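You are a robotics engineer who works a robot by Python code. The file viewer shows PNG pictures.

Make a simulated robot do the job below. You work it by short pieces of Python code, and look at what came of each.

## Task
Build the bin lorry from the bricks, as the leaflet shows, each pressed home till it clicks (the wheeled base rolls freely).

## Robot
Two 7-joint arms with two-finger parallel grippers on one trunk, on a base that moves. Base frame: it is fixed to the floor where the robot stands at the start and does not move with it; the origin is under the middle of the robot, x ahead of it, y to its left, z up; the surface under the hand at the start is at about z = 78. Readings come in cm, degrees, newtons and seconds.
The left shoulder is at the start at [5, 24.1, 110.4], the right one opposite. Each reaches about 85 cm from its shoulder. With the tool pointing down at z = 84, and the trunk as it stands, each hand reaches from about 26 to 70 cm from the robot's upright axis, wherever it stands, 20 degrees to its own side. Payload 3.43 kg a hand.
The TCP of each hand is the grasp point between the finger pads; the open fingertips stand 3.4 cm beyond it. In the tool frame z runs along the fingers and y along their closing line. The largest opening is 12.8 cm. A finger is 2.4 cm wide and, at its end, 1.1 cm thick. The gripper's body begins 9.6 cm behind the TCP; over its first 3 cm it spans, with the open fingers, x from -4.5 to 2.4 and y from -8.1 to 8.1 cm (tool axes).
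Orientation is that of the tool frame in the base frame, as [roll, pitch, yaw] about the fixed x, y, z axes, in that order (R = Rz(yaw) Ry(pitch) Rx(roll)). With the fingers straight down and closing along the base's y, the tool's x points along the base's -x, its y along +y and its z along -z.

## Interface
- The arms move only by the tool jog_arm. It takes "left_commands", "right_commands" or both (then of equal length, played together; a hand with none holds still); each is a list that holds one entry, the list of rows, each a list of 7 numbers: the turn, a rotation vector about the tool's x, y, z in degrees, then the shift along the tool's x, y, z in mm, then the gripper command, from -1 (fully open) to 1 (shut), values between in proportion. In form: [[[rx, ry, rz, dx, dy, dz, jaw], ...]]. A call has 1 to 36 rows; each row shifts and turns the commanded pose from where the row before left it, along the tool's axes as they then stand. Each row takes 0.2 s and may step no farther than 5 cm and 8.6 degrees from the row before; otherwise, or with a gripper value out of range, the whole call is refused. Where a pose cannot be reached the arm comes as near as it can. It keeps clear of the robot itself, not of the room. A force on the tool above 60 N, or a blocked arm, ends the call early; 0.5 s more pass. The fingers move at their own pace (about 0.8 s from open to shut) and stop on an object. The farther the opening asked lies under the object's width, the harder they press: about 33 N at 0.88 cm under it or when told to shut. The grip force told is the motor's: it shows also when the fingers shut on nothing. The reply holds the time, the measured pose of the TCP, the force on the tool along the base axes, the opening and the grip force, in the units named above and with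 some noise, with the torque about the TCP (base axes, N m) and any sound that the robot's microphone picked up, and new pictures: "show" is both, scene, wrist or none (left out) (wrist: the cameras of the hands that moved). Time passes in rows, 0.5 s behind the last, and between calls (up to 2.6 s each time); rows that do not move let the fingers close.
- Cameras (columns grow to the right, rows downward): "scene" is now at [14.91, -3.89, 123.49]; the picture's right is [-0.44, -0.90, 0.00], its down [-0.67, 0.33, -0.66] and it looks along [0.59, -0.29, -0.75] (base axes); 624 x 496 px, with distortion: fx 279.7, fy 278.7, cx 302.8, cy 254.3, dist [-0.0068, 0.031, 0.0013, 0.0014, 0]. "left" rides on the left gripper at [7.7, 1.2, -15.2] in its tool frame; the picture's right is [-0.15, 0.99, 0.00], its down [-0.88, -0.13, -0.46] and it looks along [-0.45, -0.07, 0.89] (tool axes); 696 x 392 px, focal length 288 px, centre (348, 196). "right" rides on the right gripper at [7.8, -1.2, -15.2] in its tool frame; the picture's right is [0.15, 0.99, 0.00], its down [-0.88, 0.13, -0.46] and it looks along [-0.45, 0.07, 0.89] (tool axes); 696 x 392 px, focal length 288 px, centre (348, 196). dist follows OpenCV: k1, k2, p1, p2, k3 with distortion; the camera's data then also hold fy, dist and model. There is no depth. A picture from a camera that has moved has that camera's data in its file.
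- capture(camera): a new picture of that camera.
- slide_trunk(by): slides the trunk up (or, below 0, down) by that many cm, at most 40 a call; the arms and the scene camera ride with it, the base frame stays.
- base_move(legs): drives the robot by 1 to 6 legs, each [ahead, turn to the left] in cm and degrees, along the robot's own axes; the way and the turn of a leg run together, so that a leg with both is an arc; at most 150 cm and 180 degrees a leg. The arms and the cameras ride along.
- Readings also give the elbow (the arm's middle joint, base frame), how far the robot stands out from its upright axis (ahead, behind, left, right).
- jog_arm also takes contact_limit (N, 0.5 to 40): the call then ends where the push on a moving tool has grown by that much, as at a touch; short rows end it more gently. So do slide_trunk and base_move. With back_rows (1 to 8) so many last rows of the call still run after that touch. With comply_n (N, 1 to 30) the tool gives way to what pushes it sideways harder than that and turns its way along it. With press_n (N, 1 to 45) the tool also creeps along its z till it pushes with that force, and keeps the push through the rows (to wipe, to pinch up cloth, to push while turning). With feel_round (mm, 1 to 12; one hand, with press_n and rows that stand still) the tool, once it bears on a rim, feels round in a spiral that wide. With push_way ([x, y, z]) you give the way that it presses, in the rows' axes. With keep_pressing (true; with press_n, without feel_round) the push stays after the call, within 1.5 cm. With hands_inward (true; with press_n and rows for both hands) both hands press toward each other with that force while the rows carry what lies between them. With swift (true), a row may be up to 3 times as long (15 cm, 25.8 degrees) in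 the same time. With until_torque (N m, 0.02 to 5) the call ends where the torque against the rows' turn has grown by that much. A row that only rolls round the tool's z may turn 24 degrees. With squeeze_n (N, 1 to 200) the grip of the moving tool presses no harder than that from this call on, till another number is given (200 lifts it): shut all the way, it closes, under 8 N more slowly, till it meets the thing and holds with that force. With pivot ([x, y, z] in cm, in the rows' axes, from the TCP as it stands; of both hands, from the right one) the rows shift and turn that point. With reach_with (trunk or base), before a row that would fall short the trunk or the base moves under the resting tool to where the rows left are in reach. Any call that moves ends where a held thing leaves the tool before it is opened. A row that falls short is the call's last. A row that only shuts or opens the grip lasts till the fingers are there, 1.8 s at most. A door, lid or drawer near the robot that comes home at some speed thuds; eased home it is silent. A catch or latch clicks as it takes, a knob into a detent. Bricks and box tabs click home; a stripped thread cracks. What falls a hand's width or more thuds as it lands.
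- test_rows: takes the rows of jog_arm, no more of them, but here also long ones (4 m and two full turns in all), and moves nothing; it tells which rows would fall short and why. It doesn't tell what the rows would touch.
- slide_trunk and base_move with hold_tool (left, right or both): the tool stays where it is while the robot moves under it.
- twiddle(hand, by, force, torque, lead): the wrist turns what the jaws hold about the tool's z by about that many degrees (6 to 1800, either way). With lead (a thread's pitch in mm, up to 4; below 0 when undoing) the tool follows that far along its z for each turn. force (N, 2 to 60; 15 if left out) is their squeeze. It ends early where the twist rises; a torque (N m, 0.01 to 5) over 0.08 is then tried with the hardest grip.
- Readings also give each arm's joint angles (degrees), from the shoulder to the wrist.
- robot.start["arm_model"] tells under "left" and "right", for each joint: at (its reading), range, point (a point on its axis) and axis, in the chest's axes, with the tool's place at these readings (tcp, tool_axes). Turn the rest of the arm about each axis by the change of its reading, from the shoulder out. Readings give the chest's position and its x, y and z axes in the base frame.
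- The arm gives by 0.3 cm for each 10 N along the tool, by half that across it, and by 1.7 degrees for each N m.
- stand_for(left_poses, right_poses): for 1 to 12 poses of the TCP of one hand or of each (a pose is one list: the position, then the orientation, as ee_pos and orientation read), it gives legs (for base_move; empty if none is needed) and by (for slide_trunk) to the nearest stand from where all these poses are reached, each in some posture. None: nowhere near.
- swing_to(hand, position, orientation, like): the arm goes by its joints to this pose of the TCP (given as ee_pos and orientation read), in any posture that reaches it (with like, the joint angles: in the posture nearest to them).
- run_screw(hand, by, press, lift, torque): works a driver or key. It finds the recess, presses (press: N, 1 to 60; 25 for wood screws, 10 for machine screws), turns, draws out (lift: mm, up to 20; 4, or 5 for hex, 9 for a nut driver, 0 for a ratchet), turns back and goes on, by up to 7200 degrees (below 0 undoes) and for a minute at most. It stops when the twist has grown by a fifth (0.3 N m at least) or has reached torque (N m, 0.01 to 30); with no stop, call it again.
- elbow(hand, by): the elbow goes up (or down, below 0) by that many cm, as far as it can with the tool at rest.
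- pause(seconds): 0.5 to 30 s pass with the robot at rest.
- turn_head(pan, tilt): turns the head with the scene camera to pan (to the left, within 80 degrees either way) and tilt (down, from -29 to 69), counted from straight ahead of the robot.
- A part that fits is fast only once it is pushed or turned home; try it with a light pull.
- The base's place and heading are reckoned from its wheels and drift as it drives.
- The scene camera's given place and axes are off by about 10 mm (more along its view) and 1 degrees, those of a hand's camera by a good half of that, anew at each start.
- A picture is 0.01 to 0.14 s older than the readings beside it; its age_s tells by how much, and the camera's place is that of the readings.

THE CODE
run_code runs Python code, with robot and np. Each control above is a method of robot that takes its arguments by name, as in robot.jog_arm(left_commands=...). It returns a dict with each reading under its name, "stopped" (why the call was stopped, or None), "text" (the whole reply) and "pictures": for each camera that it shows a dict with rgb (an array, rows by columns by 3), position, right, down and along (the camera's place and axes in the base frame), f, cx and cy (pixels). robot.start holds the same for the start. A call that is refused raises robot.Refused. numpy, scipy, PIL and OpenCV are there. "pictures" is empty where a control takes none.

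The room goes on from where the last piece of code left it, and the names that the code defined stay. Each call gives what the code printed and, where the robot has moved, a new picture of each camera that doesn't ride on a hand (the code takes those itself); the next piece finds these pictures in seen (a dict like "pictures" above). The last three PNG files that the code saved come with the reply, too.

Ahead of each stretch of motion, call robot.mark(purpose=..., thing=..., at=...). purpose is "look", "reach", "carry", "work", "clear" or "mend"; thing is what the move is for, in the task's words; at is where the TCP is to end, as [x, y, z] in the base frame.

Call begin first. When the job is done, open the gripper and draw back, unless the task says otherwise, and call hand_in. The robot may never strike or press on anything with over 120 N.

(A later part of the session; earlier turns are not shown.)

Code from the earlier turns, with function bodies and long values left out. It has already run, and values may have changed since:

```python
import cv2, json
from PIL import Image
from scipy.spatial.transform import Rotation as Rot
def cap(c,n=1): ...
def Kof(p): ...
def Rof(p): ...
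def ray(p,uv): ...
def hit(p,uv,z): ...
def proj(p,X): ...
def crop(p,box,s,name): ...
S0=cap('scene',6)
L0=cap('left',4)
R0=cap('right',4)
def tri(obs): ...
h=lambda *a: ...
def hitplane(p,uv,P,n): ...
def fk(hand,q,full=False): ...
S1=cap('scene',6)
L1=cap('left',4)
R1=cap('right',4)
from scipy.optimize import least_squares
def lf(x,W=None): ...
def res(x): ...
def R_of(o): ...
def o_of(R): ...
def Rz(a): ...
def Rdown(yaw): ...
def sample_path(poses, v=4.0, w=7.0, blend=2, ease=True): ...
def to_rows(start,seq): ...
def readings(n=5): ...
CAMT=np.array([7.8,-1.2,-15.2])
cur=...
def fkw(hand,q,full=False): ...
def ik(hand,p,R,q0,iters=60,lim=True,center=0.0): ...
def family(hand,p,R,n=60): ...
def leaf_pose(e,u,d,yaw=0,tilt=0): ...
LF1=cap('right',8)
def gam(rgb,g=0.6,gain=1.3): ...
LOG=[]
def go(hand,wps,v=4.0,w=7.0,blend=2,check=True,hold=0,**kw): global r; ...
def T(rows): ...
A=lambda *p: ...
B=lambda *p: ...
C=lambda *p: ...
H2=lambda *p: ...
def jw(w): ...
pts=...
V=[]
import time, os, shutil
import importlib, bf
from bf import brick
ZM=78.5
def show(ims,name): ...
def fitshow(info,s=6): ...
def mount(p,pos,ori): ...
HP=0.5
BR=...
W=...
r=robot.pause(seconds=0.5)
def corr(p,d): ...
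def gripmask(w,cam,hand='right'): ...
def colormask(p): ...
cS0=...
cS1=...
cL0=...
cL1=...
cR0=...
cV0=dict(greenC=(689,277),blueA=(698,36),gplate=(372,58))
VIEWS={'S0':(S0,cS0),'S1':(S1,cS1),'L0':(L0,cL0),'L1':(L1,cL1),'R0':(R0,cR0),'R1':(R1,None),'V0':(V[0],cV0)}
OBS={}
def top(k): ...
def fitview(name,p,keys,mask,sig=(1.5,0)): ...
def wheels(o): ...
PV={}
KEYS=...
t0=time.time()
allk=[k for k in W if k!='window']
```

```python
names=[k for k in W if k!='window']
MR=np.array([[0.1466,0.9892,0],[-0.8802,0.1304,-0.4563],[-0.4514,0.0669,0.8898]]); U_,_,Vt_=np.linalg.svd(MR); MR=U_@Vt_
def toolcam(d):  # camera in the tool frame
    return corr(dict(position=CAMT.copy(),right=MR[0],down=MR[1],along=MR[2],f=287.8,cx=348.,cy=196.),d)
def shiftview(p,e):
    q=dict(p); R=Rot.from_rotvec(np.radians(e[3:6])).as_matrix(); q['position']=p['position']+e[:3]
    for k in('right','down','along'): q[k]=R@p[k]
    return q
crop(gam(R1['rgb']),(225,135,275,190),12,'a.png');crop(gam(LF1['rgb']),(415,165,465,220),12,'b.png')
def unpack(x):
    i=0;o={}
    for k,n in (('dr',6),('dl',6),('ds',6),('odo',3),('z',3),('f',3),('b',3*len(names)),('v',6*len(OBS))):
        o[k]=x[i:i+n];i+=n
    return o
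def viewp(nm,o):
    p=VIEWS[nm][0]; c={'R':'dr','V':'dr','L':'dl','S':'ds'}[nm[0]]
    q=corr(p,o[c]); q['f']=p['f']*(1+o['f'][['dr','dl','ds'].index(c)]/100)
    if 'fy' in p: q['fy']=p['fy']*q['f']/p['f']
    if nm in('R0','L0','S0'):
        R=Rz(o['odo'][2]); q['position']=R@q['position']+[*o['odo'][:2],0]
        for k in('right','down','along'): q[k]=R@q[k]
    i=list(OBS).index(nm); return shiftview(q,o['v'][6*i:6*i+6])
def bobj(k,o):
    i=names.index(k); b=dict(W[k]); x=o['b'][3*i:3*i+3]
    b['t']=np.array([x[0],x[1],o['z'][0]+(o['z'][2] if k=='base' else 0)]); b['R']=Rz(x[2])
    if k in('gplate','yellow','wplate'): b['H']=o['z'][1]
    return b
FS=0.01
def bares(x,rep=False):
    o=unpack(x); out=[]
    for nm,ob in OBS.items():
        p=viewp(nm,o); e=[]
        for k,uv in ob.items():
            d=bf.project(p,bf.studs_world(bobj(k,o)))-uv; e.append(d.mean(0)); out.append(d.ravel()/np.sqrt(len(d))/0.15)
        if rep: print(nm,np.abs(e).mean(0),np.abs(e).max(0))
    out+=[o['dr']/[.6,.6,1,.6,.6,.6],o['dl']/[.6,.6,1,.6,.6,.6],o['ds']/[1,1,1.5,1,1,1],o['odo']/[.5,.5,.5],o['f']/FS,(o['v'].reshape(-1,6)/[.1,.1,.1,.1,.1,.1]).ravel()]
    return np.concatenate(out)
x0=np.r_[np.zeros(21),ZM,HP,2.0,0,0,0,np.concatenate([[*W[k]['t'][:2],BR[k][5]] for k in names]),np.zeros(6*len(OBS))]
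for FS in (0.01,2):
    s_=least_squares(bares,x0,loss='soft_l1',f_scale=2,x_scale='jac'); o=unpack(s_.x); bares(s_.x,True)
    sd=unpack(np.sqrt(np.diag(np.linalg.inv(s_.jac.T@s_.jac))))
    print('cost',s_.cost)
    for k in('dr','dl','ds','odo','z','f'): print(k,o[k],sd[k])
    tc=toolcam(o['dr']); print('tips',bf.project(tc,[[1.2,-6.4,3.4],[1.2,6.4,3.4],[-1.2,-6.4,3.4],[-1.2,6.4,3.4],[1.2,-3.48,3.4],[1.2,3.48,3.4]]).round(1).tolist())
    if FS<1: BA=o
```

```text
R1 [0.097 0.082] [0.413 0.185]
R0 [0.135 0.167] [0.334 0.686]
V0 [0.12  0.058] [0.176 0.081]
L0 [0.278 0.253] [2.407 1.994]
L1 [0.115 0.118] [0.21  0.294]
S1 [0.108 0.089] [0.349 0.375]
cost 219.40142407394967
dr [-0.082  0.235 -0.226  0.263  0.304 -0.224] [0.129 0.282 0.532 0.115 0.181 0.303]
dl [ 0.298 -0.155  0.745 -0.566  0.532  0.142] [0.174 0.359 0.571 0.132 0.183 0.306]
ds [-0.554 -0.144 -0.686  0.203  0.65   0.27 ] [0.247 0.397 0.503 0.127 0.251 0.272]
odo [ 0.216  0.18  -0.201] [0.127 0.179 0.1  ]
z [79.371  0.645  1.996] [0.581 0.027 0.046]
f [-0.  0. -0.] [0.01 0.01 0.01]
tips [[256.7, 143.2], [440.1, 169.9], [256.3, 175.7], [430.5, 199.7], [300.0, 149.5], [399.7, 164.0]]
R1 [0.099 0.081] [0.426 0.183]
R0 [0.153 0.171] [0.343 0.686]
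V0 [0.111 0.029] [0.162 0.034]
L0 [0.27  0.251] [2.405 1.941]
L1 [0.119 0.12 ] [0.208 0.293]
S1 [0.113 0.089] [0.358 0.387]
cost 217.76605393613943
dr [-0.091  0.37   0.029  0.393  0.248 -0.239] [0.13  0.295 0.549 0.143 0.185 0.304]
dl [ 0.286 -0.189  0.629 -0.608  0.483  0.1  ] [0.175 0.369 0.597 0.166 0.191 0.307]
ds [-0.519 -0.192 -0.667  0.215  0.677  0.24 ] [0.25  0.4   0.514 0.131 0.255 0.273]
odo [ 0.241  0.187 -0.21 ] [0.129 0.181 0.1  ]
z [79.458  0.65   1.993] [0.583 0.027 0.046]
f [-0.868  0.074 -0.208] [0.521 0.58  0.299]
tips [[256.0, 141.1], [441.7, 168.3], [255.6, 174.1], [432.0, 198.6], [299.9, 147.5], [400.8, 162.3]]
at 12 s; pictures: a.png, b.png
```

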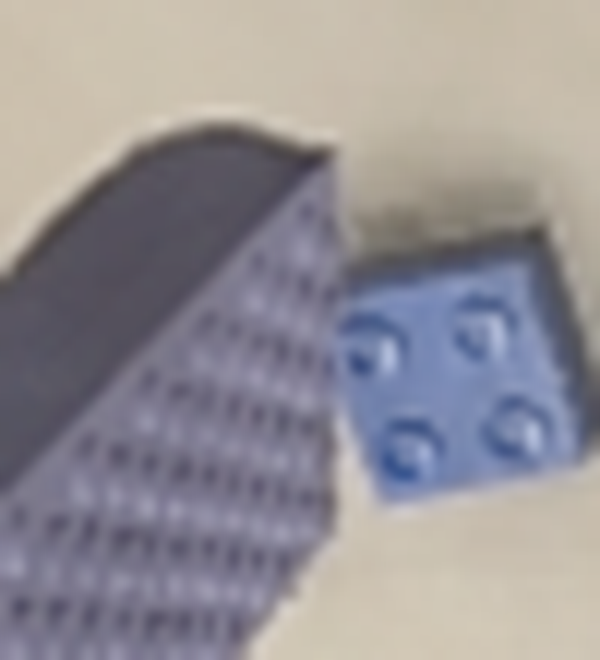

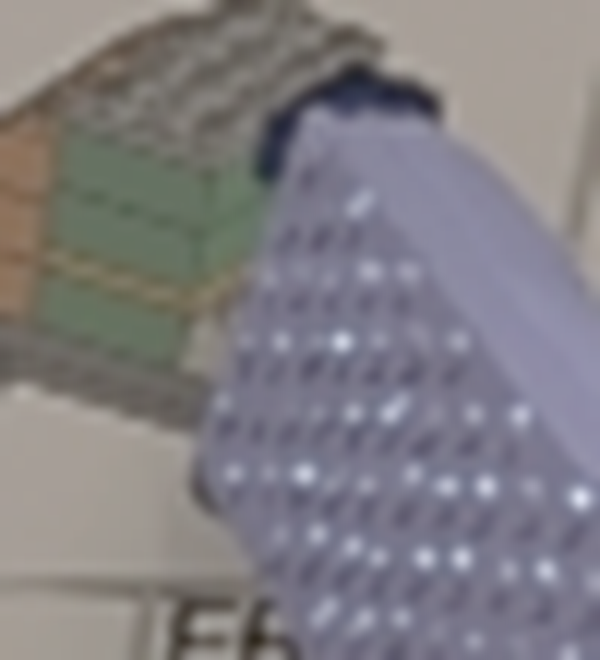

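```python
TIPS=[((1,-1),12.8,(252.4,146.8)),((-1,-1),12.8,(252.4,178.7)),((1,1),12.8,(439.8,173.8)),((-1,1),12.8,(430.5,205.0)),((1,-1),6.96,(296.1,153.3)),((1,1),6.96,(400.1,168.3))]
def tipres(dr,fp):
    tc=toolcam(dr)
    return np.r_[(bf.project(tc,[[s[0]*fp[0],s[1]*(w/2+fp[1]),fp[2]] for s,w,_ in TIPS])-[u for _,_,u in TIPS]).ravel()/0.5,(fp-[1.2,0,3.4])/[.1,.05,.05]]
FS=0.01
def bares2(x): return np.r_[bares(x[:-3]),tipres(x[:6],x[-3:])]
s_=least_squares(bares2,np.r_[x0,1.2,0,3.4],loss='soft_l1',f_scale=2,x_scale='jac'); BA=o=unpack(s_.x); bares(s_.x[:-3],True)
sd=unpack(np.sqrt(np.diag(np.linalg.inv(s_.jac.T@s_.jac))))
for k in('dr','dl','ds','odo','z'): print(k,o[k],sd[k])
print(s_.x[-3:],tipres(s_.x[:6],s_.x[-3:])*.5); print(o['v'].reshape(-1,6))
DR,DL,DS=o['dr'].copy(),o['dl'].copy(),o['ds'].copy(); ZM=o['z'][0]; HP=0.64
for k in names: W[k]=bobj(k,o)
for k in ('gplate','yellow','wplate'): W[k]['H']=HP
def yaw_of(o): return np.degrees(np.arctan2(o['R'][1,0],o['R'][0,0]))
W['window']['t'][2]=ZM
for nm in ('R1','L1','S1'):
    p=viewp(nm,o); w0=dict(W['window']); w0['t']=w0['t'].copy()
    c=hit(p,C((399,591),),ZM+3.84+.3)[0] if nm=='R1' else None
    if c is not None: w0['t'][:2]=c[:2]
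    oo,x,info=bf.fit(p,[w0],ss=2,margin=1); W['window']=oo[0]; print(nm,oo[0]['t'],yaw_of(oo[0]))
for k in W: print(k,W[k]['t'],round(yaw_of(W[k]),1))
```

```text
R1 [0.099 0.08 ] [0.416 0.185]
R0 [0.134 0.166] [0.325 0.685]
V0 [0.119 0.058] [0.18  0.081]
L0 [0.278 0.253] [2.413 1.999]
L1 [0.114 0.118] [0.206 0.294]
S1 [0.108 0.089] [0.351 0.374]
dr [ 0.022 -0.072  0.057  0.252  0.398 -0.417] [0.047 0.05  0.152 0.113 0.123 0.133]
dl [ 0.393 -0.546  0.955 -0.572  0.641 -0.042] [0.144 0.177 0.208 0.13  0.123 0.162]
ds [-0.513  0.249 -0.536  0.207  0.495  0.108] [0.178 0.172 0.202 0.126 0.159 0.158]
odo [ 0.25   0.099 -0.185] [0.125 0.15  0.098]
z [78.981  0.646  1.998] [0.182 0.027 0.046]
[1.198 0.061 3.396] [ 0.07  -0.305 -0.227  0.534  0.499  0.609 -0.005 -0.734  0.423 -0.258 -0.678  0.034 -0.01   0.609 -0.039]
[[-0.006  0.104  0.166 -0.047 -0.012  0.   ]
 [ 0.071 -0.113  0.022  0.102 -0.013 -0.068]
 [-0.06  -0.014 -0.186 -0.005  0.062  0.079]
 [-0.06   0.119  0.005 -0.061 -0.128 -0.008]
 [ 0.057 -0.098 -0.019  0.068  0.109  0.016]
 [-0.001  0.006  0.    -0.004 -0.001 -0.004]]
R1 [56.853 -5.103 78.981] 75.00371853908325
L1 [56.835 -5.164 78.981] 75.1870502773985
S1 [57.002 -5.234 78.981] 74.63575826817281
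gplate [ 50.749 -45.89   78.981] -67.9
orangeA [ 45.053 -27.522  78.981] -1.9
greenA [ 39.709 -16.691  78.981] 78.4
whiteB [ 46.672 -14.73   78.981] -42.9
greenB [ 53.918 -32.145  78.981] -89.1
blueB [ 72.03  -15.25   78.981] 39.9
wplate [ 80.23  -15.287  78.981] -52.6
red [48.179 -1.407 78.981] -77.7
orangeB [45.255  6.761 78.981] -18.0
greenE [52.642  7.442 78.981] -58.5
yellow [59.15   5.054 78.981] -88.5
window [57.002 -5.234 78.981] 74.6
greenC [ 65.429 -50.062  78.981] 9.1
blueA [ 62.728 -40.924  78.981] -67.2
greenD [62.445 -9.369 78.981] 13.6
greenF [67.455  3.464 78.981] -89.0
orange4 [71.599 -5.216 78.981] -51.9
whiteA [ 37.541 -41.713  78.981] -41.1
slope [ 52.954 -17.088  78.981] -119.2
base [ 67.773 -31.361  80.979] -18.8
at 12 s; pictures: none, as the robot has not moved
```

```python
def view(n=4,cam='right'):
    raw=cap(cam,n); p=corr(raw,{'right':DR,'left':DL,'scene':DS}[cam]); p['raw']=raw
    if cam=='scene': p['sigma']=0.8
    if cam=='right':
        Rt=Rof(raw).T@MR; U_,_,Vt_=np.linalg.svd(Rt); Rt=U_@Vt_
        p['Rt']=Rt; p['pt']=raw['position']-Rt@CAMT; p['cmd']=cur['right']; p['w']=r['right_gripper_width']
        p['read']=(np.array(r['right_ee_pos']),R_of(r['right_orientation'])); p['mask']=fmask(p['w']); p['clock']=r['clock']
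        V.append(p)
    return p
def fmask(w):
    tc=toolcam(DR); m=gripmask(w,None)
    for s in(-1,1):
        for (y0,y1,z0,z1,hw) in ((0.03,0.85,-9.6,3.42,1.22),(0.5,1.35,-9.6,1.9,1.2),(0.7,2.5,-9.6,-1.0,1.1)):
            uv=bf.project(tc,[[x,s*(w/2+y),z] for x in(-hw,hw) for y in(y0,y1) for z in(z0,z1)])
            cv2.fillConvexPoly(m,np.round(cv2.convexHull(uv.astype(np.float32))*16).astype(np.int32),1,8,4)
    return cv2.dilate(m,np.ones((3,3),np.uint8))>0
V=[]
p=view()
oo,x,info=bf.fit(p,[W['greenC']],mask=p['mask']); print(x,oo[0]['t'],yaw_of(oo[0]),info['rms']); print('tool by cam',p['pt'],'read',p['read'][0],'cmd',p['cmd'][0])
o2,x,info=bf.fit(p,oo,mask=p['mask'],free=(0,1,2,3),sig=(0,)); print('free z',o2[0]['t'])
im=gam(p['rgb']); im[p['mask']^(cv2.erode(p['mask'].astype(np.uint8),np.ones((3,3),np.uint8))>0)]=(255,255,0); crop(im,(170,90,530,320),4,'a.png')
gC=oo[0]
```

```text
[ 0.105 -0.045 -0.106  0.     0.     0.   ] [ 65.534 -50.107  78.981] 9.0181037620579 9.25424950229919
tool by cam [ 65.913 -50.539  92.003] read [ 65.68 -50.41  91.92] cmd [ 65.7 -50.5  92. ]
free z [ 65.549 -50.145  78.827]
at 12 s; pictures: a.png
```

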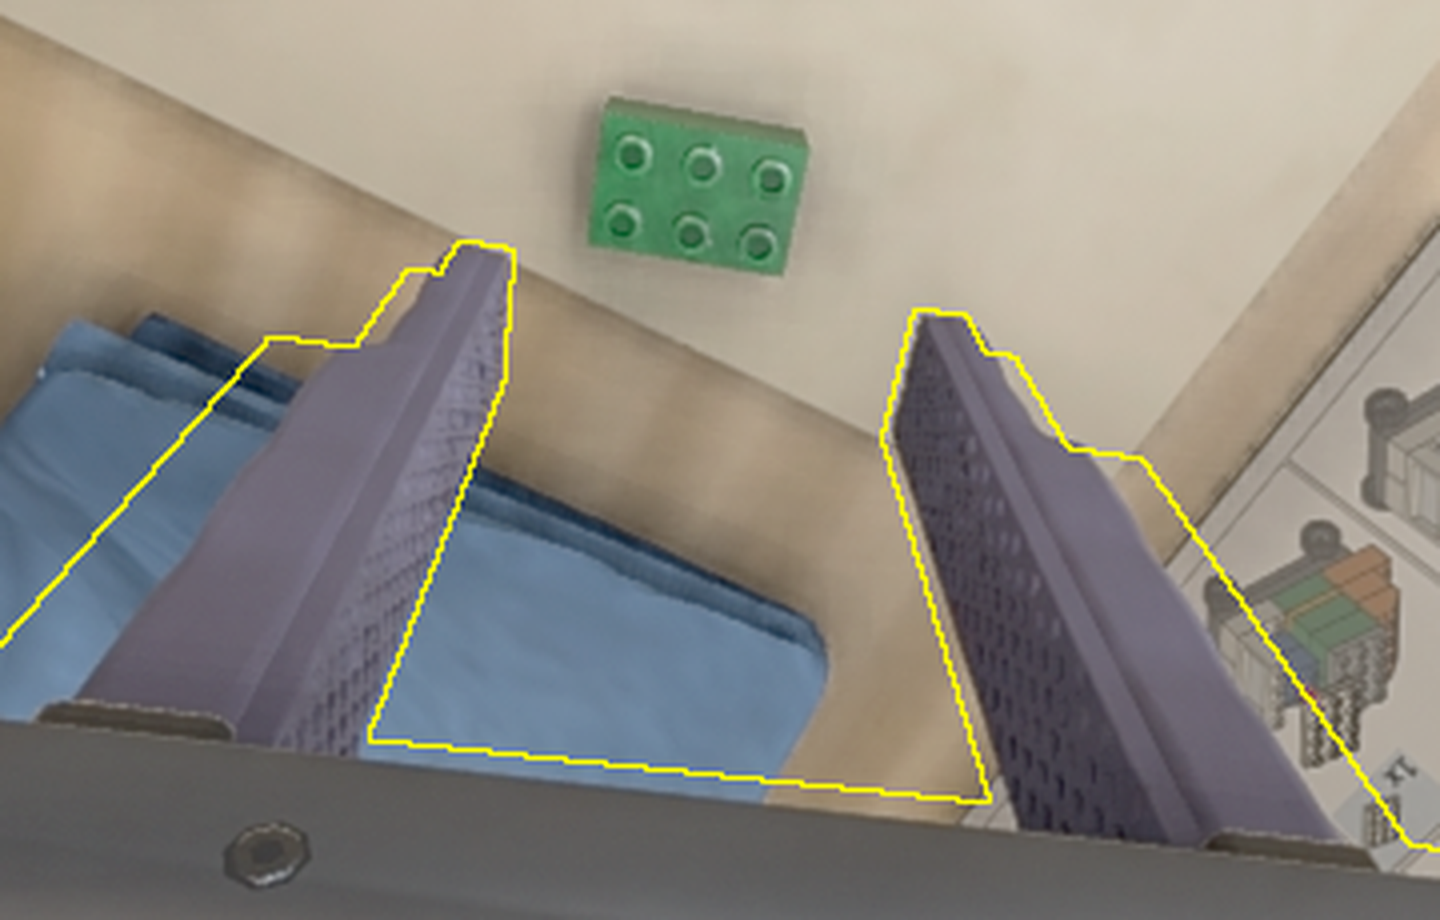

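```python
def cmd_for(p,pos,R):
    # commanded pose that brings the camera-derived tool pose to pos,R
    return p['cmd'][0]+(np.array(pos)-p['pt']), R@p['Rt'].T@p['cmd'][1]
def grip(hand,j,n=1,**kw):
    global r
    r=robot.jog_arm(**{hand+'_commands':[[[0,0,0,0,0,0,float(j)]]*n]},**kw); LOG.append(r)
    cur[hand]=(cur[hand][0],cur[hand][1],j)
    print('grip',r['clock'],r['stopped'],r[hand+'_ee_pos'],'F',r[hand+'_force'],'w',r[hand+'_gripper_width'],r[hand+'_grasp_force'],[l for l in r['text'].split('\n') if 'sound' in l or 'hear' in l])
tp,tR=cmd_for(p,[gC['t'][0],gC['t'][1],ZM+0.75+3.4],Rdown(yaw_of(gC)-90))
go('right',[(tp,tR,jw(6.2))],v=3,check=False)
pa=view()
oo,x,info=bf.fit(pa,[gC],mask=pa['mask']); print(x,oo[0]['t'],yaw_of(oo[0]),info['rms']); print('tool by cam',pa['pt'],'read',pa['read'][0],'cmd',pa['cmd'][0])
o2,x,info=bf.fit(pa,oo,mask=pa['mask'],free=(0,1,2,3),sig=(0,)); print('free z',o2[0]['t'])
grip('right',1)
pb=view()
o3,x,info=bf.fit(pb,oo,mask=pb['mask']); print(x,o3[0]['t'],yaw_of(o3[0]),info['rms'],'tool',pb['pt'])
show(fitshow(info,7),'b.png')
show([bf.overlay(q,o_,[280,110,420,230],5) for q,o_ in((pa,oo),(pb,o3))],'a.png')
```

```text
rows 5 t 14.5 stopped None pos [ 65.37 -50.07  83.  ] err [ 0.05 -0.   -0.13] [ 0.06  0.05 -0.15] F [0.9, 0.1, -0.3] w 6.23 0.0 q [63.1, 71.5, -61.1, 77.9, -98.7, 91.6, -92.2]
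[-0.081  0.041 -0.203  0.     0.     0.   ] [ 65.453 -50.066  78.981] 8.814888757702859 10.65132967402743
tool by cam [ 65.408 -50.188  83.09 ] read [ 65.37 -50.07  83.  ] cmd [ 65.321 -50.067  83.129]
free z [ 65.463 -50.093  78.899]
grip 15.4 None [65.36, -50.07, 83.01] F [-0.2, 0.1, -0.1] w 4.62 33.0 []
[-0.048 -0.03   0.334  0.     0.     0.   ] [ 65.405 -50.096  78.981] 9.149037992264887 11.258058644810884 tool [ 65.393 -50.192  83.092]
at 15 s; pictures: scene, b.png, a.png
```

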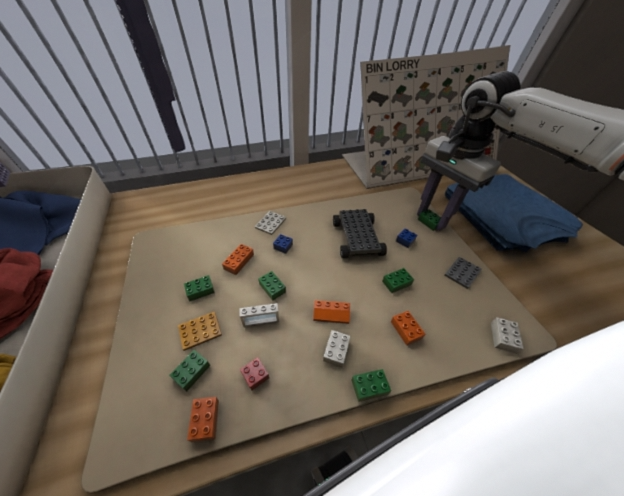

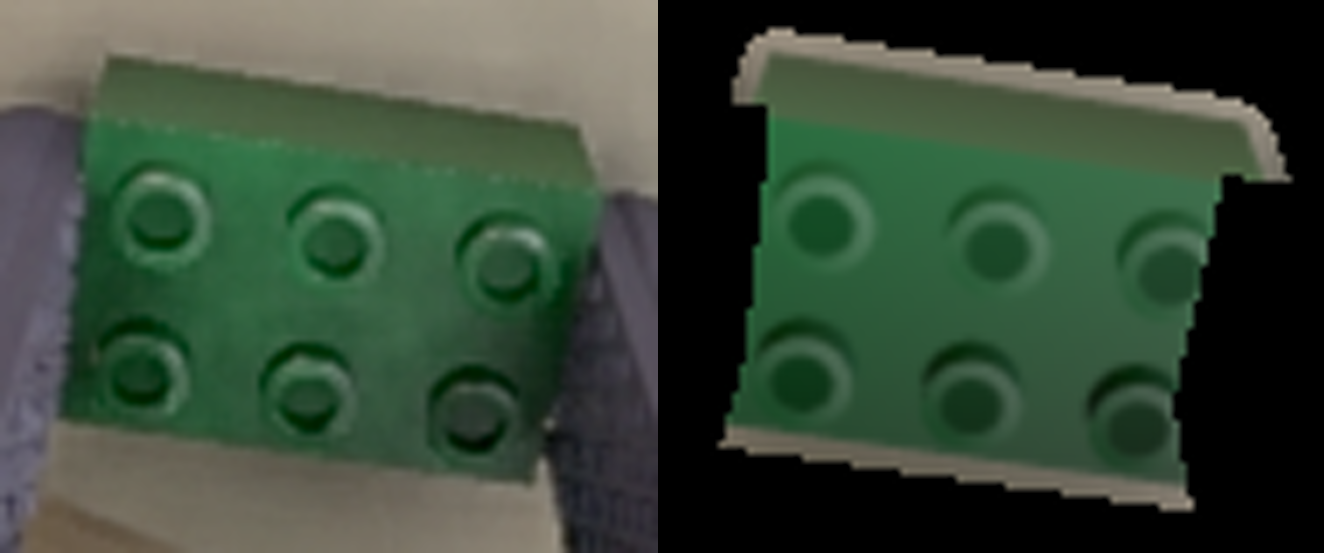

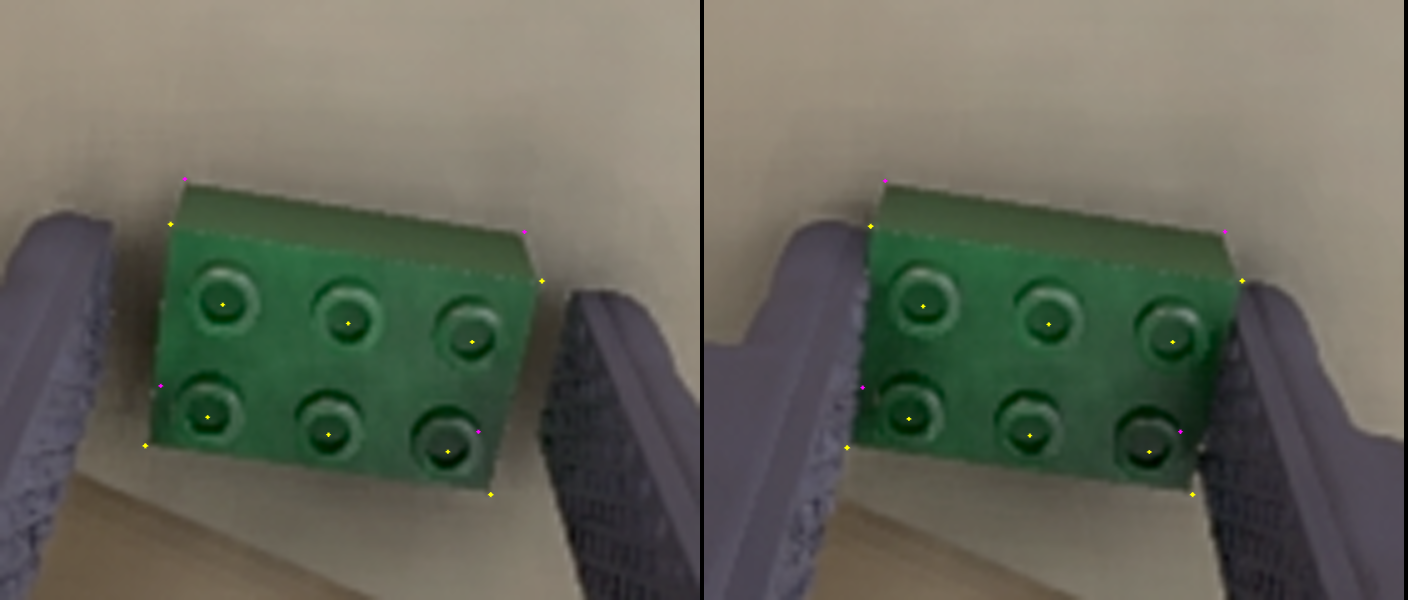

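```python
lib=open('bf.py').read()
lib=lib.replace("            w=(c[:2]+d[:,:2]*np.where(wall,tw,tt)[:,None]-cen)/sr\n","""            ti=tt+(-Bq+np.sqrt(np.maximum(Bq*Bq-A*(r2-PAR['si']**2),0)))/A
            inner=top&(r2<PAR['si']**2)&((ti-tt)*-d[:,2]<PAR['hd'])
            part=np.where(inner,5,part)
            w=(c[:2]+d[:,:2]*np.where(wall,tw,np.where(inner,ti,tt))[:,None]-cen)/sr
""").replace("sigma=0.55)","sigma=0.55,hd=0.2)").replace("if pt in(6,8):","if pt in(5,6,8):")
open('bf.py','w').write(lib); importlib.reload(bf)
views=[V[0],pa]
def cost(H=1.92):
    c=0;zs=[]
    for q in views:
        o=dict(oo[0]); o['H']=H; o['t']=o['t']+[0,0,1.92-H]
        if q is V[0]: o['t']=o['t']+[.08,-.04,0]
        o2,x,info=bf.fit(q,[o],mask=q['mask'],free=(0,1,3),sig=(0,),iters=3,ss=3); c+=info['cost']; zs.append(o2[0]['t'][2])
    return round(c,4),np.round(zs,2)
t0=time.time(); print(cost())
for k,vals in (('sh',(.35,.4,.45,.5)),('hd',(.1,.2,.3,.45)),('si',(.27,.3,.33)),('sr',(.44,.47,.5)),('gap',(.02,.05,.08)),('sigma',(.35,.55))):
    cs=[]
    for v in vals: bf.PAR[k]=v; cs.append(cost())
    bf.PAR[k]=vals[int(np.argmin([c[0] for c in cs]))]; print(k,cs,bf.PAR[k])
print([(H,cost(H)) for H in(1.75,1.92,2.05)],time.time()-t0)
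```

```text
Traceback (most recent call last):
  File "code29", line 8, in <module>
    open('bf.py','w').write(lib); importlib.reload(bf)
                                  ~~~~~~~~~~~~~~~~^^^^
ImportError: module bf not in sys.modules
at 15 s; pictures: none, as the robot has not moved
```

```python
import types
def loadbf():
    global bf
    old=dict(bf.PAR); m=types.ModuleType('bf'); exec(open('bf.py').read(),m.__dict__); m.PAR.update(old); bf=m
loadbf()
views=[V[0],pa]
def cost(H=1.92):
    c=0;zs=[]
    for q in views:
        o=dict(oo[0]); o['H']=H; o['t']=o['t']+[0,0,1.92-H]
        if q is V[0]: o['t']=o['t']+[.08,-.04,0]
        o2,x,info=bf.fit(q,[o],mask=q['mask'],free=(0,1,3),sig=(0,),iters=3,ss=3); c+=info['cost']; zs.append(o2[0]['t'][2])
    return round(c,4),np.round(zs,2).tolist()
t0=time.time(); print(cost())
for k,vals in (('sh',(.35,.4,.45,.5)),('hd',(.1,.2,.3,.45)),('si',(.27,.3,.33)),('sr',(.44,.47,.5)),('gap',(.02,.05,.08)),('sigma',(.35,.55))):
    cs=[]
    for v in vals: bf.PAR[k]=v; cs.append(cost())
    bf.PAR[k]=vals[int(np.argmin([c[0] for c in cs]))]; print(k,cs,bf.PAR[k])
print([(H,cost(H)) for H in(1.75,1.92,2.05)],time.time()-t0)
```

```text
(0.8544, [78.82, 78.87])
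sh [(0.8096, [78.84, 78.89]), (0.8158, [78.82, 78.88]), (0.8544, [78.82, 78.87]), (0.9003, [78.78, 78.86])] 0.35
hd [(0.8209, [78.84, 78.91]), (0.8096, [78.84, 78.89]), (0.7969, [78.85, 78.89]), (0.8123, [78.85, 78.91])] 0.3
si [(0.8551, [78.82, 78.91]), (0.7969, [78.85, 78.89]), (0.8349, [78.87, 78.91])] 0.3
sr [(0.8165, [78.85, 78.88]), (0.7969, [78.85, 78.89]), (0.8493, [78.8, 78.89])] 0.47
gap [(0.7969, [78.85, 78.89]), (0.7626, [78.91, 78.92]), (0.7543, [78.99, 78.95])] 0.08
sigma [(0.7593, [78.97, 78.97]), (0.7543, [78.99, 78.95])] 0.55
[(1.75, (0.8111, [79.14, 79.12])), (1.92, (0.7543, [78.99, 78.95])), (2.05, (0.778, [78.82, 78.81]))] 48.46638631820679
at 15 s; pictures: none, as the robot has not moved
```

```python
bf.PAR.update(gap=0.07,sh=0.38,hd=0.3,sigma=0.48)
def in_tool(p,o):
    b=dict(o); b['t']=p['Rt'].T@(o['t']-p['pt']); b['R']=p['Rt'].T@o['R']; return b
def from_tool(p,b):
    o=dict(b); o['t']=p['pt']+p['Rt']@b['t']; o['R']=p['Rt']@b['R']; return o
o3,x,info=bf.fit(pb,o3,mask=pb['mask'],free=(0,1,2,3),sig=(0,)); print(o3[0]['t'])
HELD=in_tool(pb,o3[0]); print(HELD['t'],HELD['R'])
DECK=2.88
# lorry frame: origin deck centre, x toward the cab (toward the robot)
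LOR=dict(t=np.array([*W['base']['t'][:2],ZM+DECK]),R=Rz(yaw_of(W['base'])+180))
PARTS=[dict(name='base',nx=8,ny=4,H=0.9,pos=[0,0,-0.9],yaw=0,kind='brick')]
def part_obj(d,L=None):
    L=L or LOR
    return brick(d['nx'],d['ny'],d['H'],L['t']+L['R']@np.array(d['pos'],float),L['R']@Rz(d['yaw']),d['kind'],d['name'])
def lorry_objs(L=None):
    L=L or LOR
    return [part_obj(d,L) for d in PARTS]+[brick(1.9,0.95,2.6,L['t']+L['R']@[sx*5.2,sy*4.05,-DECK],L['R'],'mask') for sx in(-1,1) for sy in(-1,1)]
def mk(name,pos,yaw=0):
    o=W[name]; return dict(name=name,nx=o['nx'],ny=o['ny'],H=o['H'],pos=list(pos),yaw=yaw,kind=o['kind'])
def tool_for(target,held,near_yaw):
    # level tool pose that puts the held brick on the target
    best=None
    for k in range(4):
        if k%2 and target['nx']!=target['ny']: continue
        if k and target['kind']=='slope': continue
        R=target['R']@Rz(90*k)@held['R'].T
        d=np.linalg.norm(Rot.from_matrix(R@Rdown(near_yaw).T).as_rotvec())
        if best is None or d<best[0]: best=(d,R)
    R=best[1]; return target['t']-R@held['t'],R
def tyaw(R): return np.degrees(np.arctan2(-R[1,0],-R[0,0]))
TG=mk('greenC',[-0.8,1.6,0])
tp,tR=tool_for(part_obj(TG),HELD,-109); print(tp,tyaw(tR),o_of(tR))
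tR=Rdown(tyaw(tR))
robot.mark(purpose='carry',thing='green brick (step 2, first)',at=tp.tolist())
c=cur['right']
go('right',[(c[0]+[0,0,5.5],c[1],1),(tp+[0,0,2.8],tR,1),(tp+[0,0,1.2],tR,1)],v=3.5,blend=1.6,hold=1)
p=view()
Image.fromarray(bf.overlay(p,lorry_objs()+[dict(from_tool(p,HELD),col=(0,255,255))],[210,50,490,250],5)).save('a.png')
```

```text
[ 65.406 -50.11   78.943]
[0.075 0.027 4.15 ] [[ 0.     1.     0.001]
 [ 1.    -0.    -0.   ]
 [-0.     0.001 -1.   ]]
[ 67.965 -33.2    86.011] -108.79776828554493 [-179.983   -0.054   71.202]
rows 10 t 17.8 stopped None pos [ 67.99 -33.23  87.05] err [ 0.02 -0.03 -0.16] [0.  0.  0.3] F [-0.5, 0.0, -0.4] w 4.62 32.6 q [70.2, 56.9, -62.0, 90.7, -100.7, 101.2, -38.6]
at 18 s; pictures: scene, a.png
```

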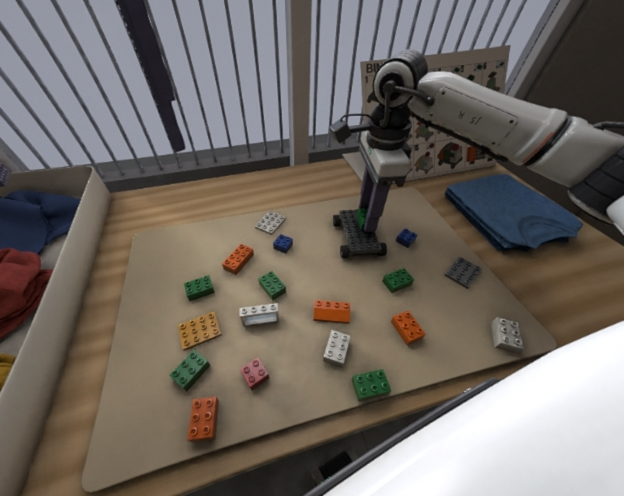

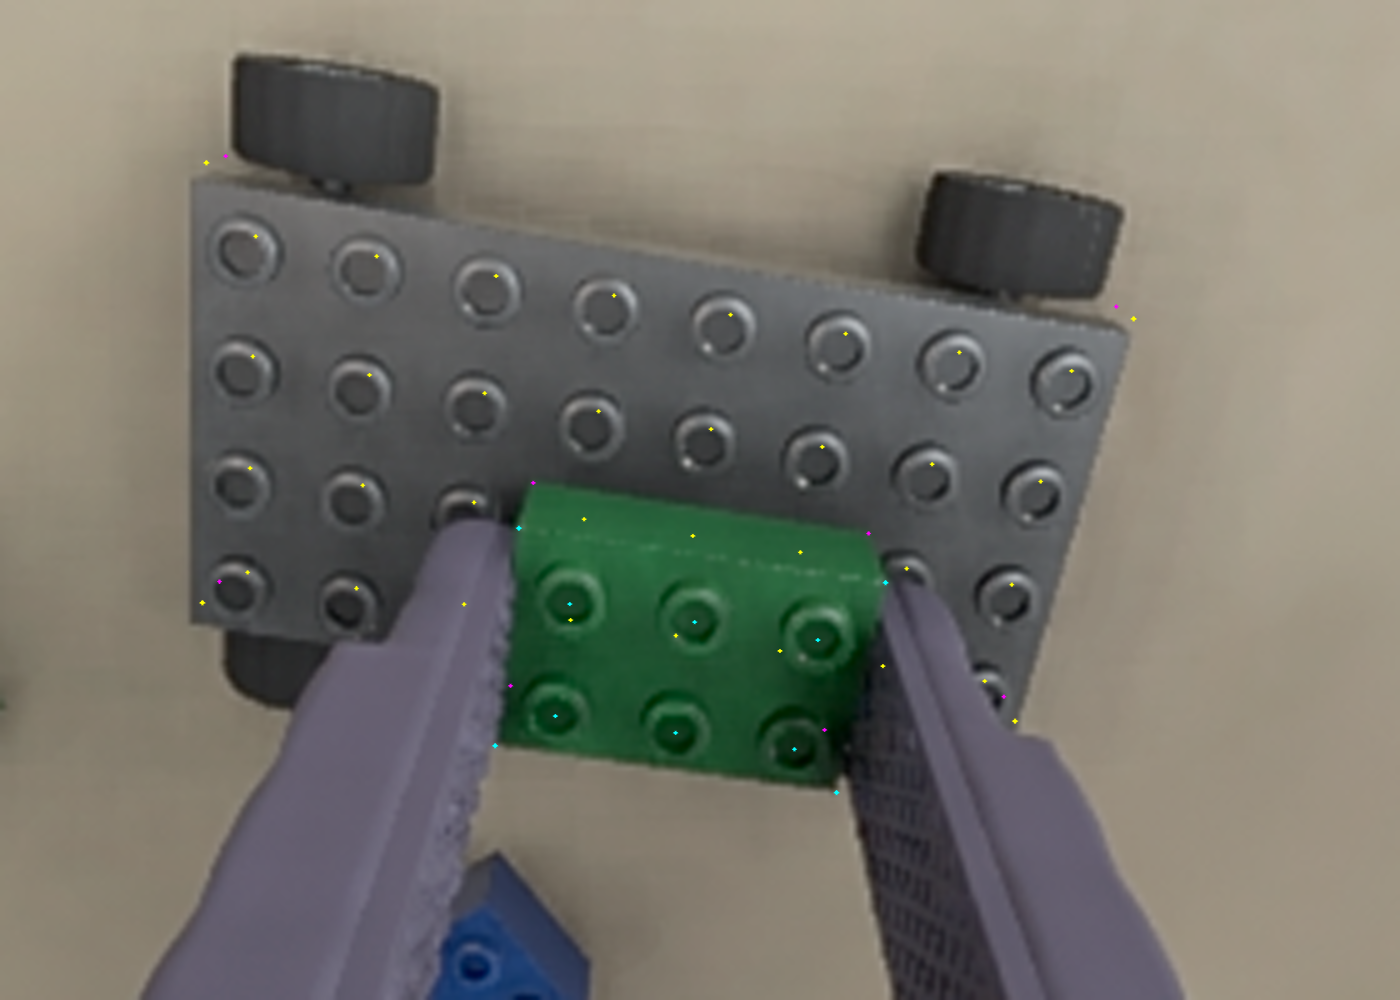

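```python
def lorry_objs(L=None):
    L=L or LOR
    return [part_obj(d,L) for d in PARTS]+[brick(1.8,0.9,2.4,L['t']+L['R']@[sx*4.7,sy*4.2,-DECK],L['R'],'mask') for sx in(-1,1) for sy in(-1,1)]
def L_from(o): return dict(t=o['t']+o['R']@[0,0,0.9],R=o['R'])
ho,x,info=bf.fit(p,[from_tool(p,HELD)],lorry_objs()[:1],mask=p['mask'],free=(0,1,2,3),sig=(0,)); print('held',x,info['rms'],in_tool(p,ho[0])['t'])
ho2,x,info=bf.fit(p,ho,lorry_objs()[:1],mask=p['mask'],free=(0,1,2,3,4,5),sig=(0,)); print('held6',x,info['rms'],info['sd'])
t0=time.time()
lo,x,info=bf.fit(p,lorry_objs(),ho,mask=p['mask'],free=(0,1,2,3),ss=2,margin=2); print('lorry',x,info['rms'],info['sd'],time.time()-t0)
lo6,x,info=bf.fit(p,lo,ho,mask=p['mask'],free=(0,1,2,3,4,5),sig=(0,),ss=3,margin=2); print('lorry6',x,info['rms'],info['sd'],time.time()-t0)
show(fitshow(info,3.5),'a.png')
print(L_from(lo[0]),yaw_of(lo[0]),p['pt'],p['read'][0],p['cmd'][0],o_of(p['Rt']))
for l in (lo,lo6):
    L=L_from(l[0]); print('held in lorry frame',L['R'].T@(ho[0]['t']-L['t']),Rot.from_matrix(L['R'].T@ho[0]['R']).as_euler('xyz',degrees=True))
```

```text
held [ 0.004 -0.028 -0.07  -0.086  0.     0.   ] 10.460278700296708 [0.05  0.039 4.236]
held6 [-0.004 -0.032  0.163 -0.069  0.034 -0.62 ] 10.700041155148847 [0.002 0.003 0.088 0.008 0.124 0.185]
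lorry [-0.041 -0.121  0.076  0.078  0.     0.   ] 25.673571879564705 [0.003 0.004 0.055 0.015] 16.095016479492188
lorry6 [-0.047 -0.062  0.183  0.077  0.535 -1.121] 22.33215039274036 [0.002 0.003 0.035 0.01  0.136 0.104] 33.17933011054993
{'t': array([ 67.731, -31.482,  81.939]), 'R': array([[-0.947, -0.321,  0.   ],
       [ 0.321, -0.947,  0.   ],
       [ 0.   ,  0.   ,  1.   ]])} 161.2936278810787 [ 67.96  -33.286  87.15 ] [ 67.99 -33.23  87.05] [ 67.965 -33.2    87.211] [179.97   -0.007  71.419]
held in lorry frame [-0.836  1.585  0.975] [  -0.046   -0.046 -179.929]
held in lorry frame [-0.87   1.501  0.907] [ -0.911   0.845 179.881]
at 18 s; pictures: a.png
```

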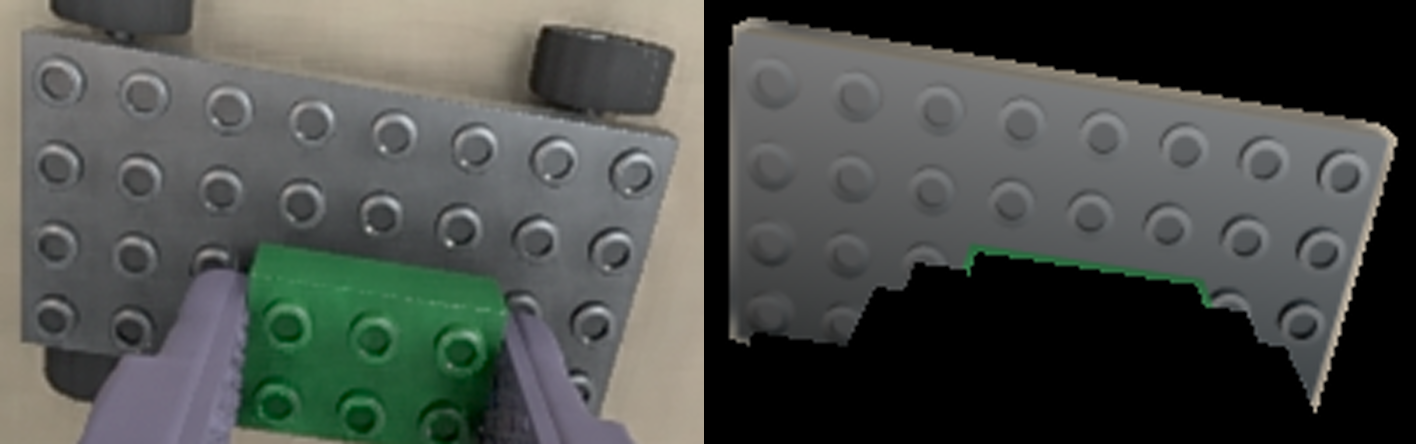

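```python
add=r'''
def visible(p,X,objs,eps=0.15):
    C=np.array(p['position'],float); D=(X-C).astype(np.float32); ok=np.ones(len(X),bool); n=np.linalg.norm(D,axis=1)
    for o in objs:
        idx,t,_,_=cast(o,C,D); ok[idx[(1-t)*n[idx]>eps]]=False
    return ok
def stud_fit(p,X,R,mask=None,occl=(),iters=5,ss=4,search=0):
    """X: stud top centre guess; returns image point of the stud top, quality"""
    Hh,Ww=p['rgb'].shape[:2]; C=np.array(p['position'],float); sh,sr,si,hd=PAR['sh'],PAR['sr'],PAR['si'],PAR['hd']
    uv0=project(p,X)[0]; ring=np.array([[np.cos(a)*.72,np.sin(a)*.72,z] for a in np.arange(8)*np.pi/4 for z in(0,-sh)])@R.T+X
    q=project(p,ring); box=[int(q[:,0].min())-1,int(q[:,1].min())-1,int(q[:,0].max())+3,int(q[:,1].max())+3]
    if box[0]<2 or box[1]<2 or box[2]>Ww-2 or box[3]>Hh-2: return None
    shape=(box[3]-box[1],box[2]-box[0]); D=rays(p,box,ss); c=(C-X)@R; d=D@R
    P=c[:2]+d[:,:2]*(-c[2]/d[:,2])[:,None]; k=d[:,:2]/-d[:,2:]   # lateral run per unit depth
    r=np.linalg.norm(P,axis=1); A=(k**2).sum(1)+1e-9; B=(P*k).sum(1)
    dsc=B*B-A*(r*r-sr*sr); zw=(-B-np.sqrt(np.maximum(dsc,0)))/A
    wall=(r>=sr)&(dsc>0)&(zw>0)&(zw<sh)
    zi=(-B+np.sqrt(np.maximum(B*B-A*(r*r-si*si),0)))/A
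    inner=(r<si)&(zi<hd); floor=(r<si)&~inner; rm=(si+sr)/2+0.01
    ring1=(r>=si)&(r<rm); ring2=(r>=rm)&(r<sr); deck=~(wall|(r<sr))
    Wp=np.where(wall[:,None],P+k*zw[:,None],np.where(inner[:,None],P+k*zi[:,None],P)); th=np.arctan2(Wp[:,1],Wp[:,0]); co,sn=np.cos(th),np.sin(th)
    Q=P+k*sh; rq=np.linalg.norm(Q,axis=1)
    sg=p.get('sigma',PAR['sigma'])
    fs=[deck,deck*Q[:,0],deck*Q[:,1],floor,inner,inner*co,inner*sn,wall,wall*co,wall*sn,ring1,ring1*co,ring1*sn,ring2,ring2*co,ring2*sn,ring2*np.cos(2*th),ring2*np.sin(2*th)]
    Bs=np.stack([blur(down(np.asarray(f,np.float32),shape,ss),sg) for f in fs],-1)
    ok=down(((rq<0.68)|(r<0.56)),shape,ss)>0.5; n0=ok.sum()
    if mask is not None: ok&=~mask[box[1]:box[3],box[0]:box[2]]
    if len(occl):
        D1=rays(p,box,1); tX=(-c[2]/(D1@R)[:,2]); oc=np.zeros(len(D1),bool)
        for o in occl:
            idx,t,_,_=cast(o,C,D1); oc[idx[t<tX[idx]-0.1]]=True
        ok&=~(cv2.dilate(oc.reshape(shape).astype(np.uint8),np.ones((3,3),np.uint8))>0)
    if ok.sum()<0.8*n0: return None
    Bm=Bs[ok].astype(float); img=p['f32'] if 'f32' in p else p.setdefault('f32',p['rgb'].astype(np.float32))
    gy,gx=np.gradient(Bs,axis=(0,1)); gx=gx[ok];gy=gy[ok]
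    yy,xx=np.nonzero(ok); xx=(xx+box[0]).astype(np.float32);yy=(yy+box[1]).astype(np.float32)
    s=np.zeros(2); reg=2e-2*np.eye(Bm.shape[1]); w=np.ones(len(xx))
    samp=lambda s:cv2.remap(img,(xx+s[0])[None].astype(np.float32),(yy+s[1])[None].astype(np.float32),cv2.INTER_CUBIC)[0].astype(float)
    for it in range(iters):
        Y=samp(s); mu=Y.mean(0); Y=Y-mu
        for kk in range(2):
            G=np.linalg.inv((Bm*w[:,None]).T@Bm+reg); cc=G@((Bm*w[:,None]).T@Y); res=Y-Bm@cc; e=np.linalg.norm(res,axis=1)
            w=1/(1+(e/max(4,3.5*np.median(e)))**2)
        J=[]
        for g in(gx,gy):
            j=-(g@cc); j=j-Bm@(G@((Bm*w[:,None]).T@j)); J.append((j*np.sqrt(w)[:,None]).ravel())
        J=np.array(J).T; JJ=J.T@J+1e-3*np.eye(2); st=np.linalg.solve(JJ,J.T@(res*np.sqrt(w)[:,None]).ravel())
        s+=np.clip(st*1.0,-.7,.7)
        if np.abs(st).max()<0.02: break
    sd=np.sqrt(np.trace(np.linalg.inv(JJ))*np.mean(e**2*w)/3)
    return uv0+s,sd,1-(e**2).sum()/(Y**2).sum()
def stud_pose(p,objs,others=(),mask=None,free=(0,1,2),rounds=2,only=None,cen=None,prior=None):
    from scipy.optimize import least_squares
    real=[o for o in objs if o['kind']!='mask']
    if cen is None: cen=np.mean([o['t']+o['R'][:,2]*o['H'] for o in real],0)
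    x=np.zeros(6); free=list(free)
    for rd in range(rounds):
        cu=moved(objs,x,cen); X0=[];UV=[];SD=[];NM=[]
        for o0,o in zip(objs,cu):
            if o['kind']=='mask' or (only is not None and o['name'] not in only): continue
            S=studs_world(o); oc=[b for b in cu if b is not o and b['kind']!='mask']+list(others)
            vis=visible(p,S+o['R'][:,2]*0.02,oc)
            for X,Xo in zip(S[vis],studs_world(o0)[vis]):
                f=stud_fit(p,X,o['R'],mask,oc,iters=8 if rd==0 else 4)
                if f is not None and f[2]>0.4: X0.append(Xo);UV.append(f[0]);SD.append(np.hypot(f[1],0.1));NM.append(o['name'])
        if len(X0)<2: return None,None,None
        X0=np.array(X0);UV=np.array(UV);SD=np.array(SD)
        def pts(v):
            y=np.zeros(6);y[free]=v; R=Rot.from_rotvec(np.radians([y[4],y[5],0])).as_matrix()@Rzz(y[2]); return cen+(X0-cen)@R.T+[y[0],y[1],y[3]]
        f=lambda v:np.r_[((project(p,pts(v))-UV)/SD[:,None]).ravel(),(v/np.array(prior)) if prior is not None else []]
        s=least_squares(f,x[free],loss='soft_l1',f_scale=1.5); x[free]=s.x
    e=project(p,pts(s.x))-UV
    info=dict(n=len(X0),rms=float(np.sqrt((e**2).mean())),e=e,uv=UV,X=pts(s.x),SD=SD,names=NM,sd=np.sqrt(np.diag(np.linalg.pinv(s.jac.T@s.jac))))
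    return moved(objs,x,cen),x,info
'''
open('bf.py','a').write(add); loadbf()
t0=time.time()
hs,x,ih=bf.stud_pose(p,ho,mask=p['mask'],free=(0,1,2,3)); print('held',x,ih['n'],ih['rms'],ih['sd'],in_tool(p,hs[0])['t'])
ls,x,il=bf.stud_pose(p,lo,ho,mask=p['mask'],free=(0,1,2,3)); print('lorry',x,il['n'],il['rms'],il['sd'],time.time()-t0)
print(np.c_[il['uv'],il['e'],il['SD']])
ls6,x,il=bf.stud_pose(p,ls,ho,mask=p['mask'],free=(0,1,2,3,4,5)); print('lorry6',x,il['n'],il['rms'],il['sd'],time.time()-t0)
for l in (ls,ls6):
    L=L_from(l[0]); print(L['t'],'held in lorry frame',L['R'].T@(hs[0]['t']-L['t']),Rot.from_matrix(L['R'].T@hs[0]['R']).as_euler('xyz',degrees=True))
for q,o_ in ((V[0],[gC]),(pa,oo),(pb,o3)):
    a,x,i_=bf.stud_pose(q,o_,mask=q['mask'],free=(0,1,2,3)); print(a[0]['t'],yaw_of(a[0]),i_['n'],i_['rms'],in_tool(q,a[0])['t'])
```

```text
held [ 0.007  0.045 -0.062  0.132  0.     0.   ] 6 0.06131292357811297 [0.005 0.017 0.125 0.037] [0.095 0.032 4.104]
lorry [-0.074 -0.002  0.063  0.335  0.     0.   ] 20 0.12278269387681177 [0.002 0.003 0.027 0.008] 0.9901556968688965
[[423.632 126.972   0.016  -0.036   0.105]
 [417.375 149.319   0.046  -0.045   0.105]
 [411.57  170.144   0.046  -0.046   0.105]
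 [400.78  123.256   0.032  -0.008   0.106]
 [395.359 145.992  -0.005  -0.145   0.106]
 [377.649 119.543   0.049  -0.028   0.108]
 [373.182 142.254  -0.154   0.127   0.108]
 [354.366 115.658  -0.067   0.078   0.108]
 [350.326 139.021   0.11   -0.149   0.107]
 [330.537 111.549   0.072   0.362   0.109]
 [327.568 135.064   0.007   0.258   0.106]
 [306.634 107.864  -0.009   0.174   0.107]
 [304.519 131.471  -0.08    0.258   0.106]
 [282.431 104.002  -0.092   0.113   0.105]
 [281.045 128.108  -0.022  -0.014   0.106]
 [279.759 150.403   0.041  -0.013   0.106]
 [257.733 100.185   0.015  -0.041   0.106]
 [257.331 124.7    -0.008  -0.287   0.106]
 [256.972 147.192  -0.044  -0.222   0.106]
 [256.542 168.119   0.018  -0.131   0.107]]
lorry6 [-0.002 -0.003  0.048  0.011 -0.316  0.047] 20 0.08037424814790058 [0.002 0.003 0.036 0.008 0.234 0.12 ] 1.6785030364990234
[ 67.658 -31.484  82.274] held in lorry frame [-0.896  1.516  0.772] [ -0.046  -0.046 179.945]
[ 67.656 -31.487  82.284] held in lorry frame [-0.896  1.517  0.753] [  0.268   0.011 179.898]
[ 65.531 -50.097  79.036] 9.128925902418766 6 0.1087159052949025 [ 0.486 -0.315 12.966]
[ 65.458 -50.071  78.985] 8.989190158812127 6 0.03493143092714638 [0.102 0.071 4.105]
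[ 65.407 -50.105  78.965] 8.90732039082639 6 0.05859963278026358 [0.079 0.029 4.127]
at 18 s; pictures: none, as the robot has not moved
```

```python
DECK=3.28; LOR=L_from(ls[0]); HELD=in_tool(pb,a[0])
def measure(p,held=True,freez=True,verbose=True,only=None,hfree=(0,1,2)):
    global LOR,HELD
    hs=[]
    if held:
        hs,x,ih=bf.stud_pose(p,[from_tool(p,HELD)],mask=p['mask'],free=hfree)
        if hs is None: hs=[from_tool(p,HELD)]; print('held not fitted')
        elif verbose: print('held d',x[:4],'n',ih['n'],'rms %.2f'%ih['rms'],'in tool',in_tool(p,hs[0])['t'])
    ls,x,il=bf.stud_pose(p,lorry_objs(),hs,mask=p['mask'],free=(0,1,2,3) if freez else (0,1,2),only=only)
    if ls is None: print('lorry not fitted'); return None
    L=L_from(ls[0])
    if verbose: print('lorry d',x[:4],'n',il['n'],'rms %.2f'%il['rms'],'sd',il['sd'],'at',L['t'],'yaw %.2f'%yaw_of(L))
    p['L']=L;p['hs']=hs;p['il']=il
    if held:
        T=part_obj(TG,L); e=L['R'].T@(hs[0]['t']-T['t']); ey=(yaw_of(hs[0])-yaw_of(T)+45)%90-45
        p['e']=e;p['ey']=ey
        print('held - seat (lorry frame)',e,'yaw %.2f'%ey)
    return L
def aim(p,dz,off=(0,0)):
    # commanded pose that puts the held brick dz above its seat
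    T=part_obj(TG,p['L']); h_=p['hs'][0]; Rc=Rz(-p['ey'])
    want=T['t']+p['L']['R']@[off[0],off[1],dz]
    pt=want+Rc@(p['pt']-h_['t'])
    return p['cmd'][0]+(pt-p['pt']),Rc@p['cmd'][1]
measure(p)
def snd(r): return [l for l in r['text'].split('\n') if not any(l.startswith(k) for k in('left_','right_','clock','trunk','robot x','stands','chest','head','right joints','left joints'))]
def rows_to(hand,poses,**kw):
    global r
    rows=to_rows(cur[hand],poses); r=robot.jog_arm(**{hand+'_commands':[rows]},**kw); LOG.append(r)
    cur[hand]=poses[-1]
    print('t',r['clock'],'stopped',r['stopped'],'pos',r[hand+'_ee_pos'],r[hand+'_orientation'],'F',r[hand+'_force'],'M',r[hand+'_wrist_torque'],'w',r[hand+'_gripper_width'],snd(r))
    return r
a1=aim(p,0.55)
rows_to('right',[(*a1,1)])
p=view(); measure(p); print(p['pt'],p['cmd'][0])
```

```text
held d [ 0.004  0.002 -0.046  0.   ] n 6 rms 0.08 in tool [0.082 0.032 4.127]
lorry d [-0.002 -0.002  0.035  0.008] n 20 rms 0.09 sd [0.002 0.003 0.025 0.008] at [ 67.656 -31.486  82.282] yaw 161.39
held - seat (lorry frame) [-0.097 -0.073  0.741] yaw -0.14
t 18.3 stopped None pos [67.74, -33.19, 86.95] [-180.0, 0.0, 71.5] F [0.0, 0.5, 0.1] M [0.05, 0.03, -0.01] w 4.62 []
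held d [ 0.004  0.002 -0.019  0.   ] n 6 rms 0.09 in tool [0.083 0.032 4.127]
lorry d [ 0.042 -0.014  0.067 -0.113] n 20 rms 0.11 sd [0.002 0.003 0.024 0.008] at [ 67.7   -31.498  82.161] yaw 161.42
held - seat (lorry frame) [0.024 0.027 0.521] yaw -0.10
[ 67.862 -33.363  86.808] [ 67.85  -33.239  87.02 ]
at 18 s; pictures: scene
```

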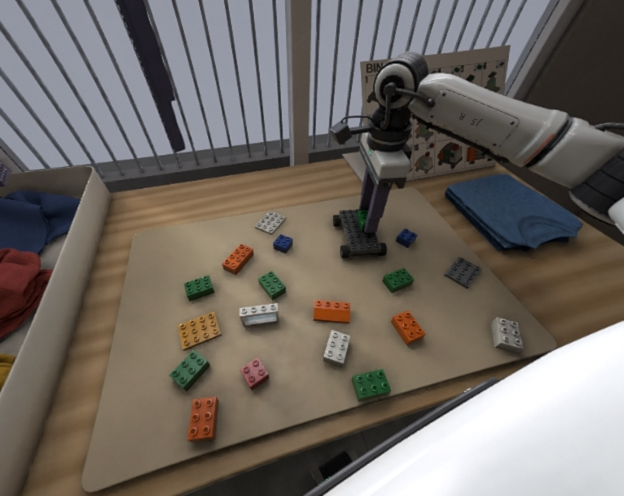

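```python
robot.mark(purpose='work',thing='green brick (step 2, first): press home',at=(cur['right'][0]-[0,0,0.52]).tolist())
p0=p
rows_to('right',[(*aim(p0,dz),1) for dz in(0.4,0.28,0.16,0.04)],contact_limit=5)
p=view(); measure(p,hfree=(0,1,2,3))
crop(gam(p['rgb']),(210,50,490,250),4,'a.png')
```

```text
t 19.3 stopped None pos [67.76, -33.22, 86.82] [-180.0, 0.0, 71.5] F [-0.4, 0.3, 3.4] M [-0.02, 0.0, 0.0] w 4.62 []
held d [0.005 0.007 0.027 0.012] n 6 rms 0.07 in tool [0.088 0.031 4.115]
lorry d [ 0.012  0.021  0.054 -0.084] n 20 rms 0.08 sd [0.002 0.003 0.025 0.008] at [ 67.67  -31.463  82.189] yaw 161.41
held - seat (lorry frame) [-0.012 -0.002  0.341] yaw -0.08
at 19 s; pictures: scene, a.png
```

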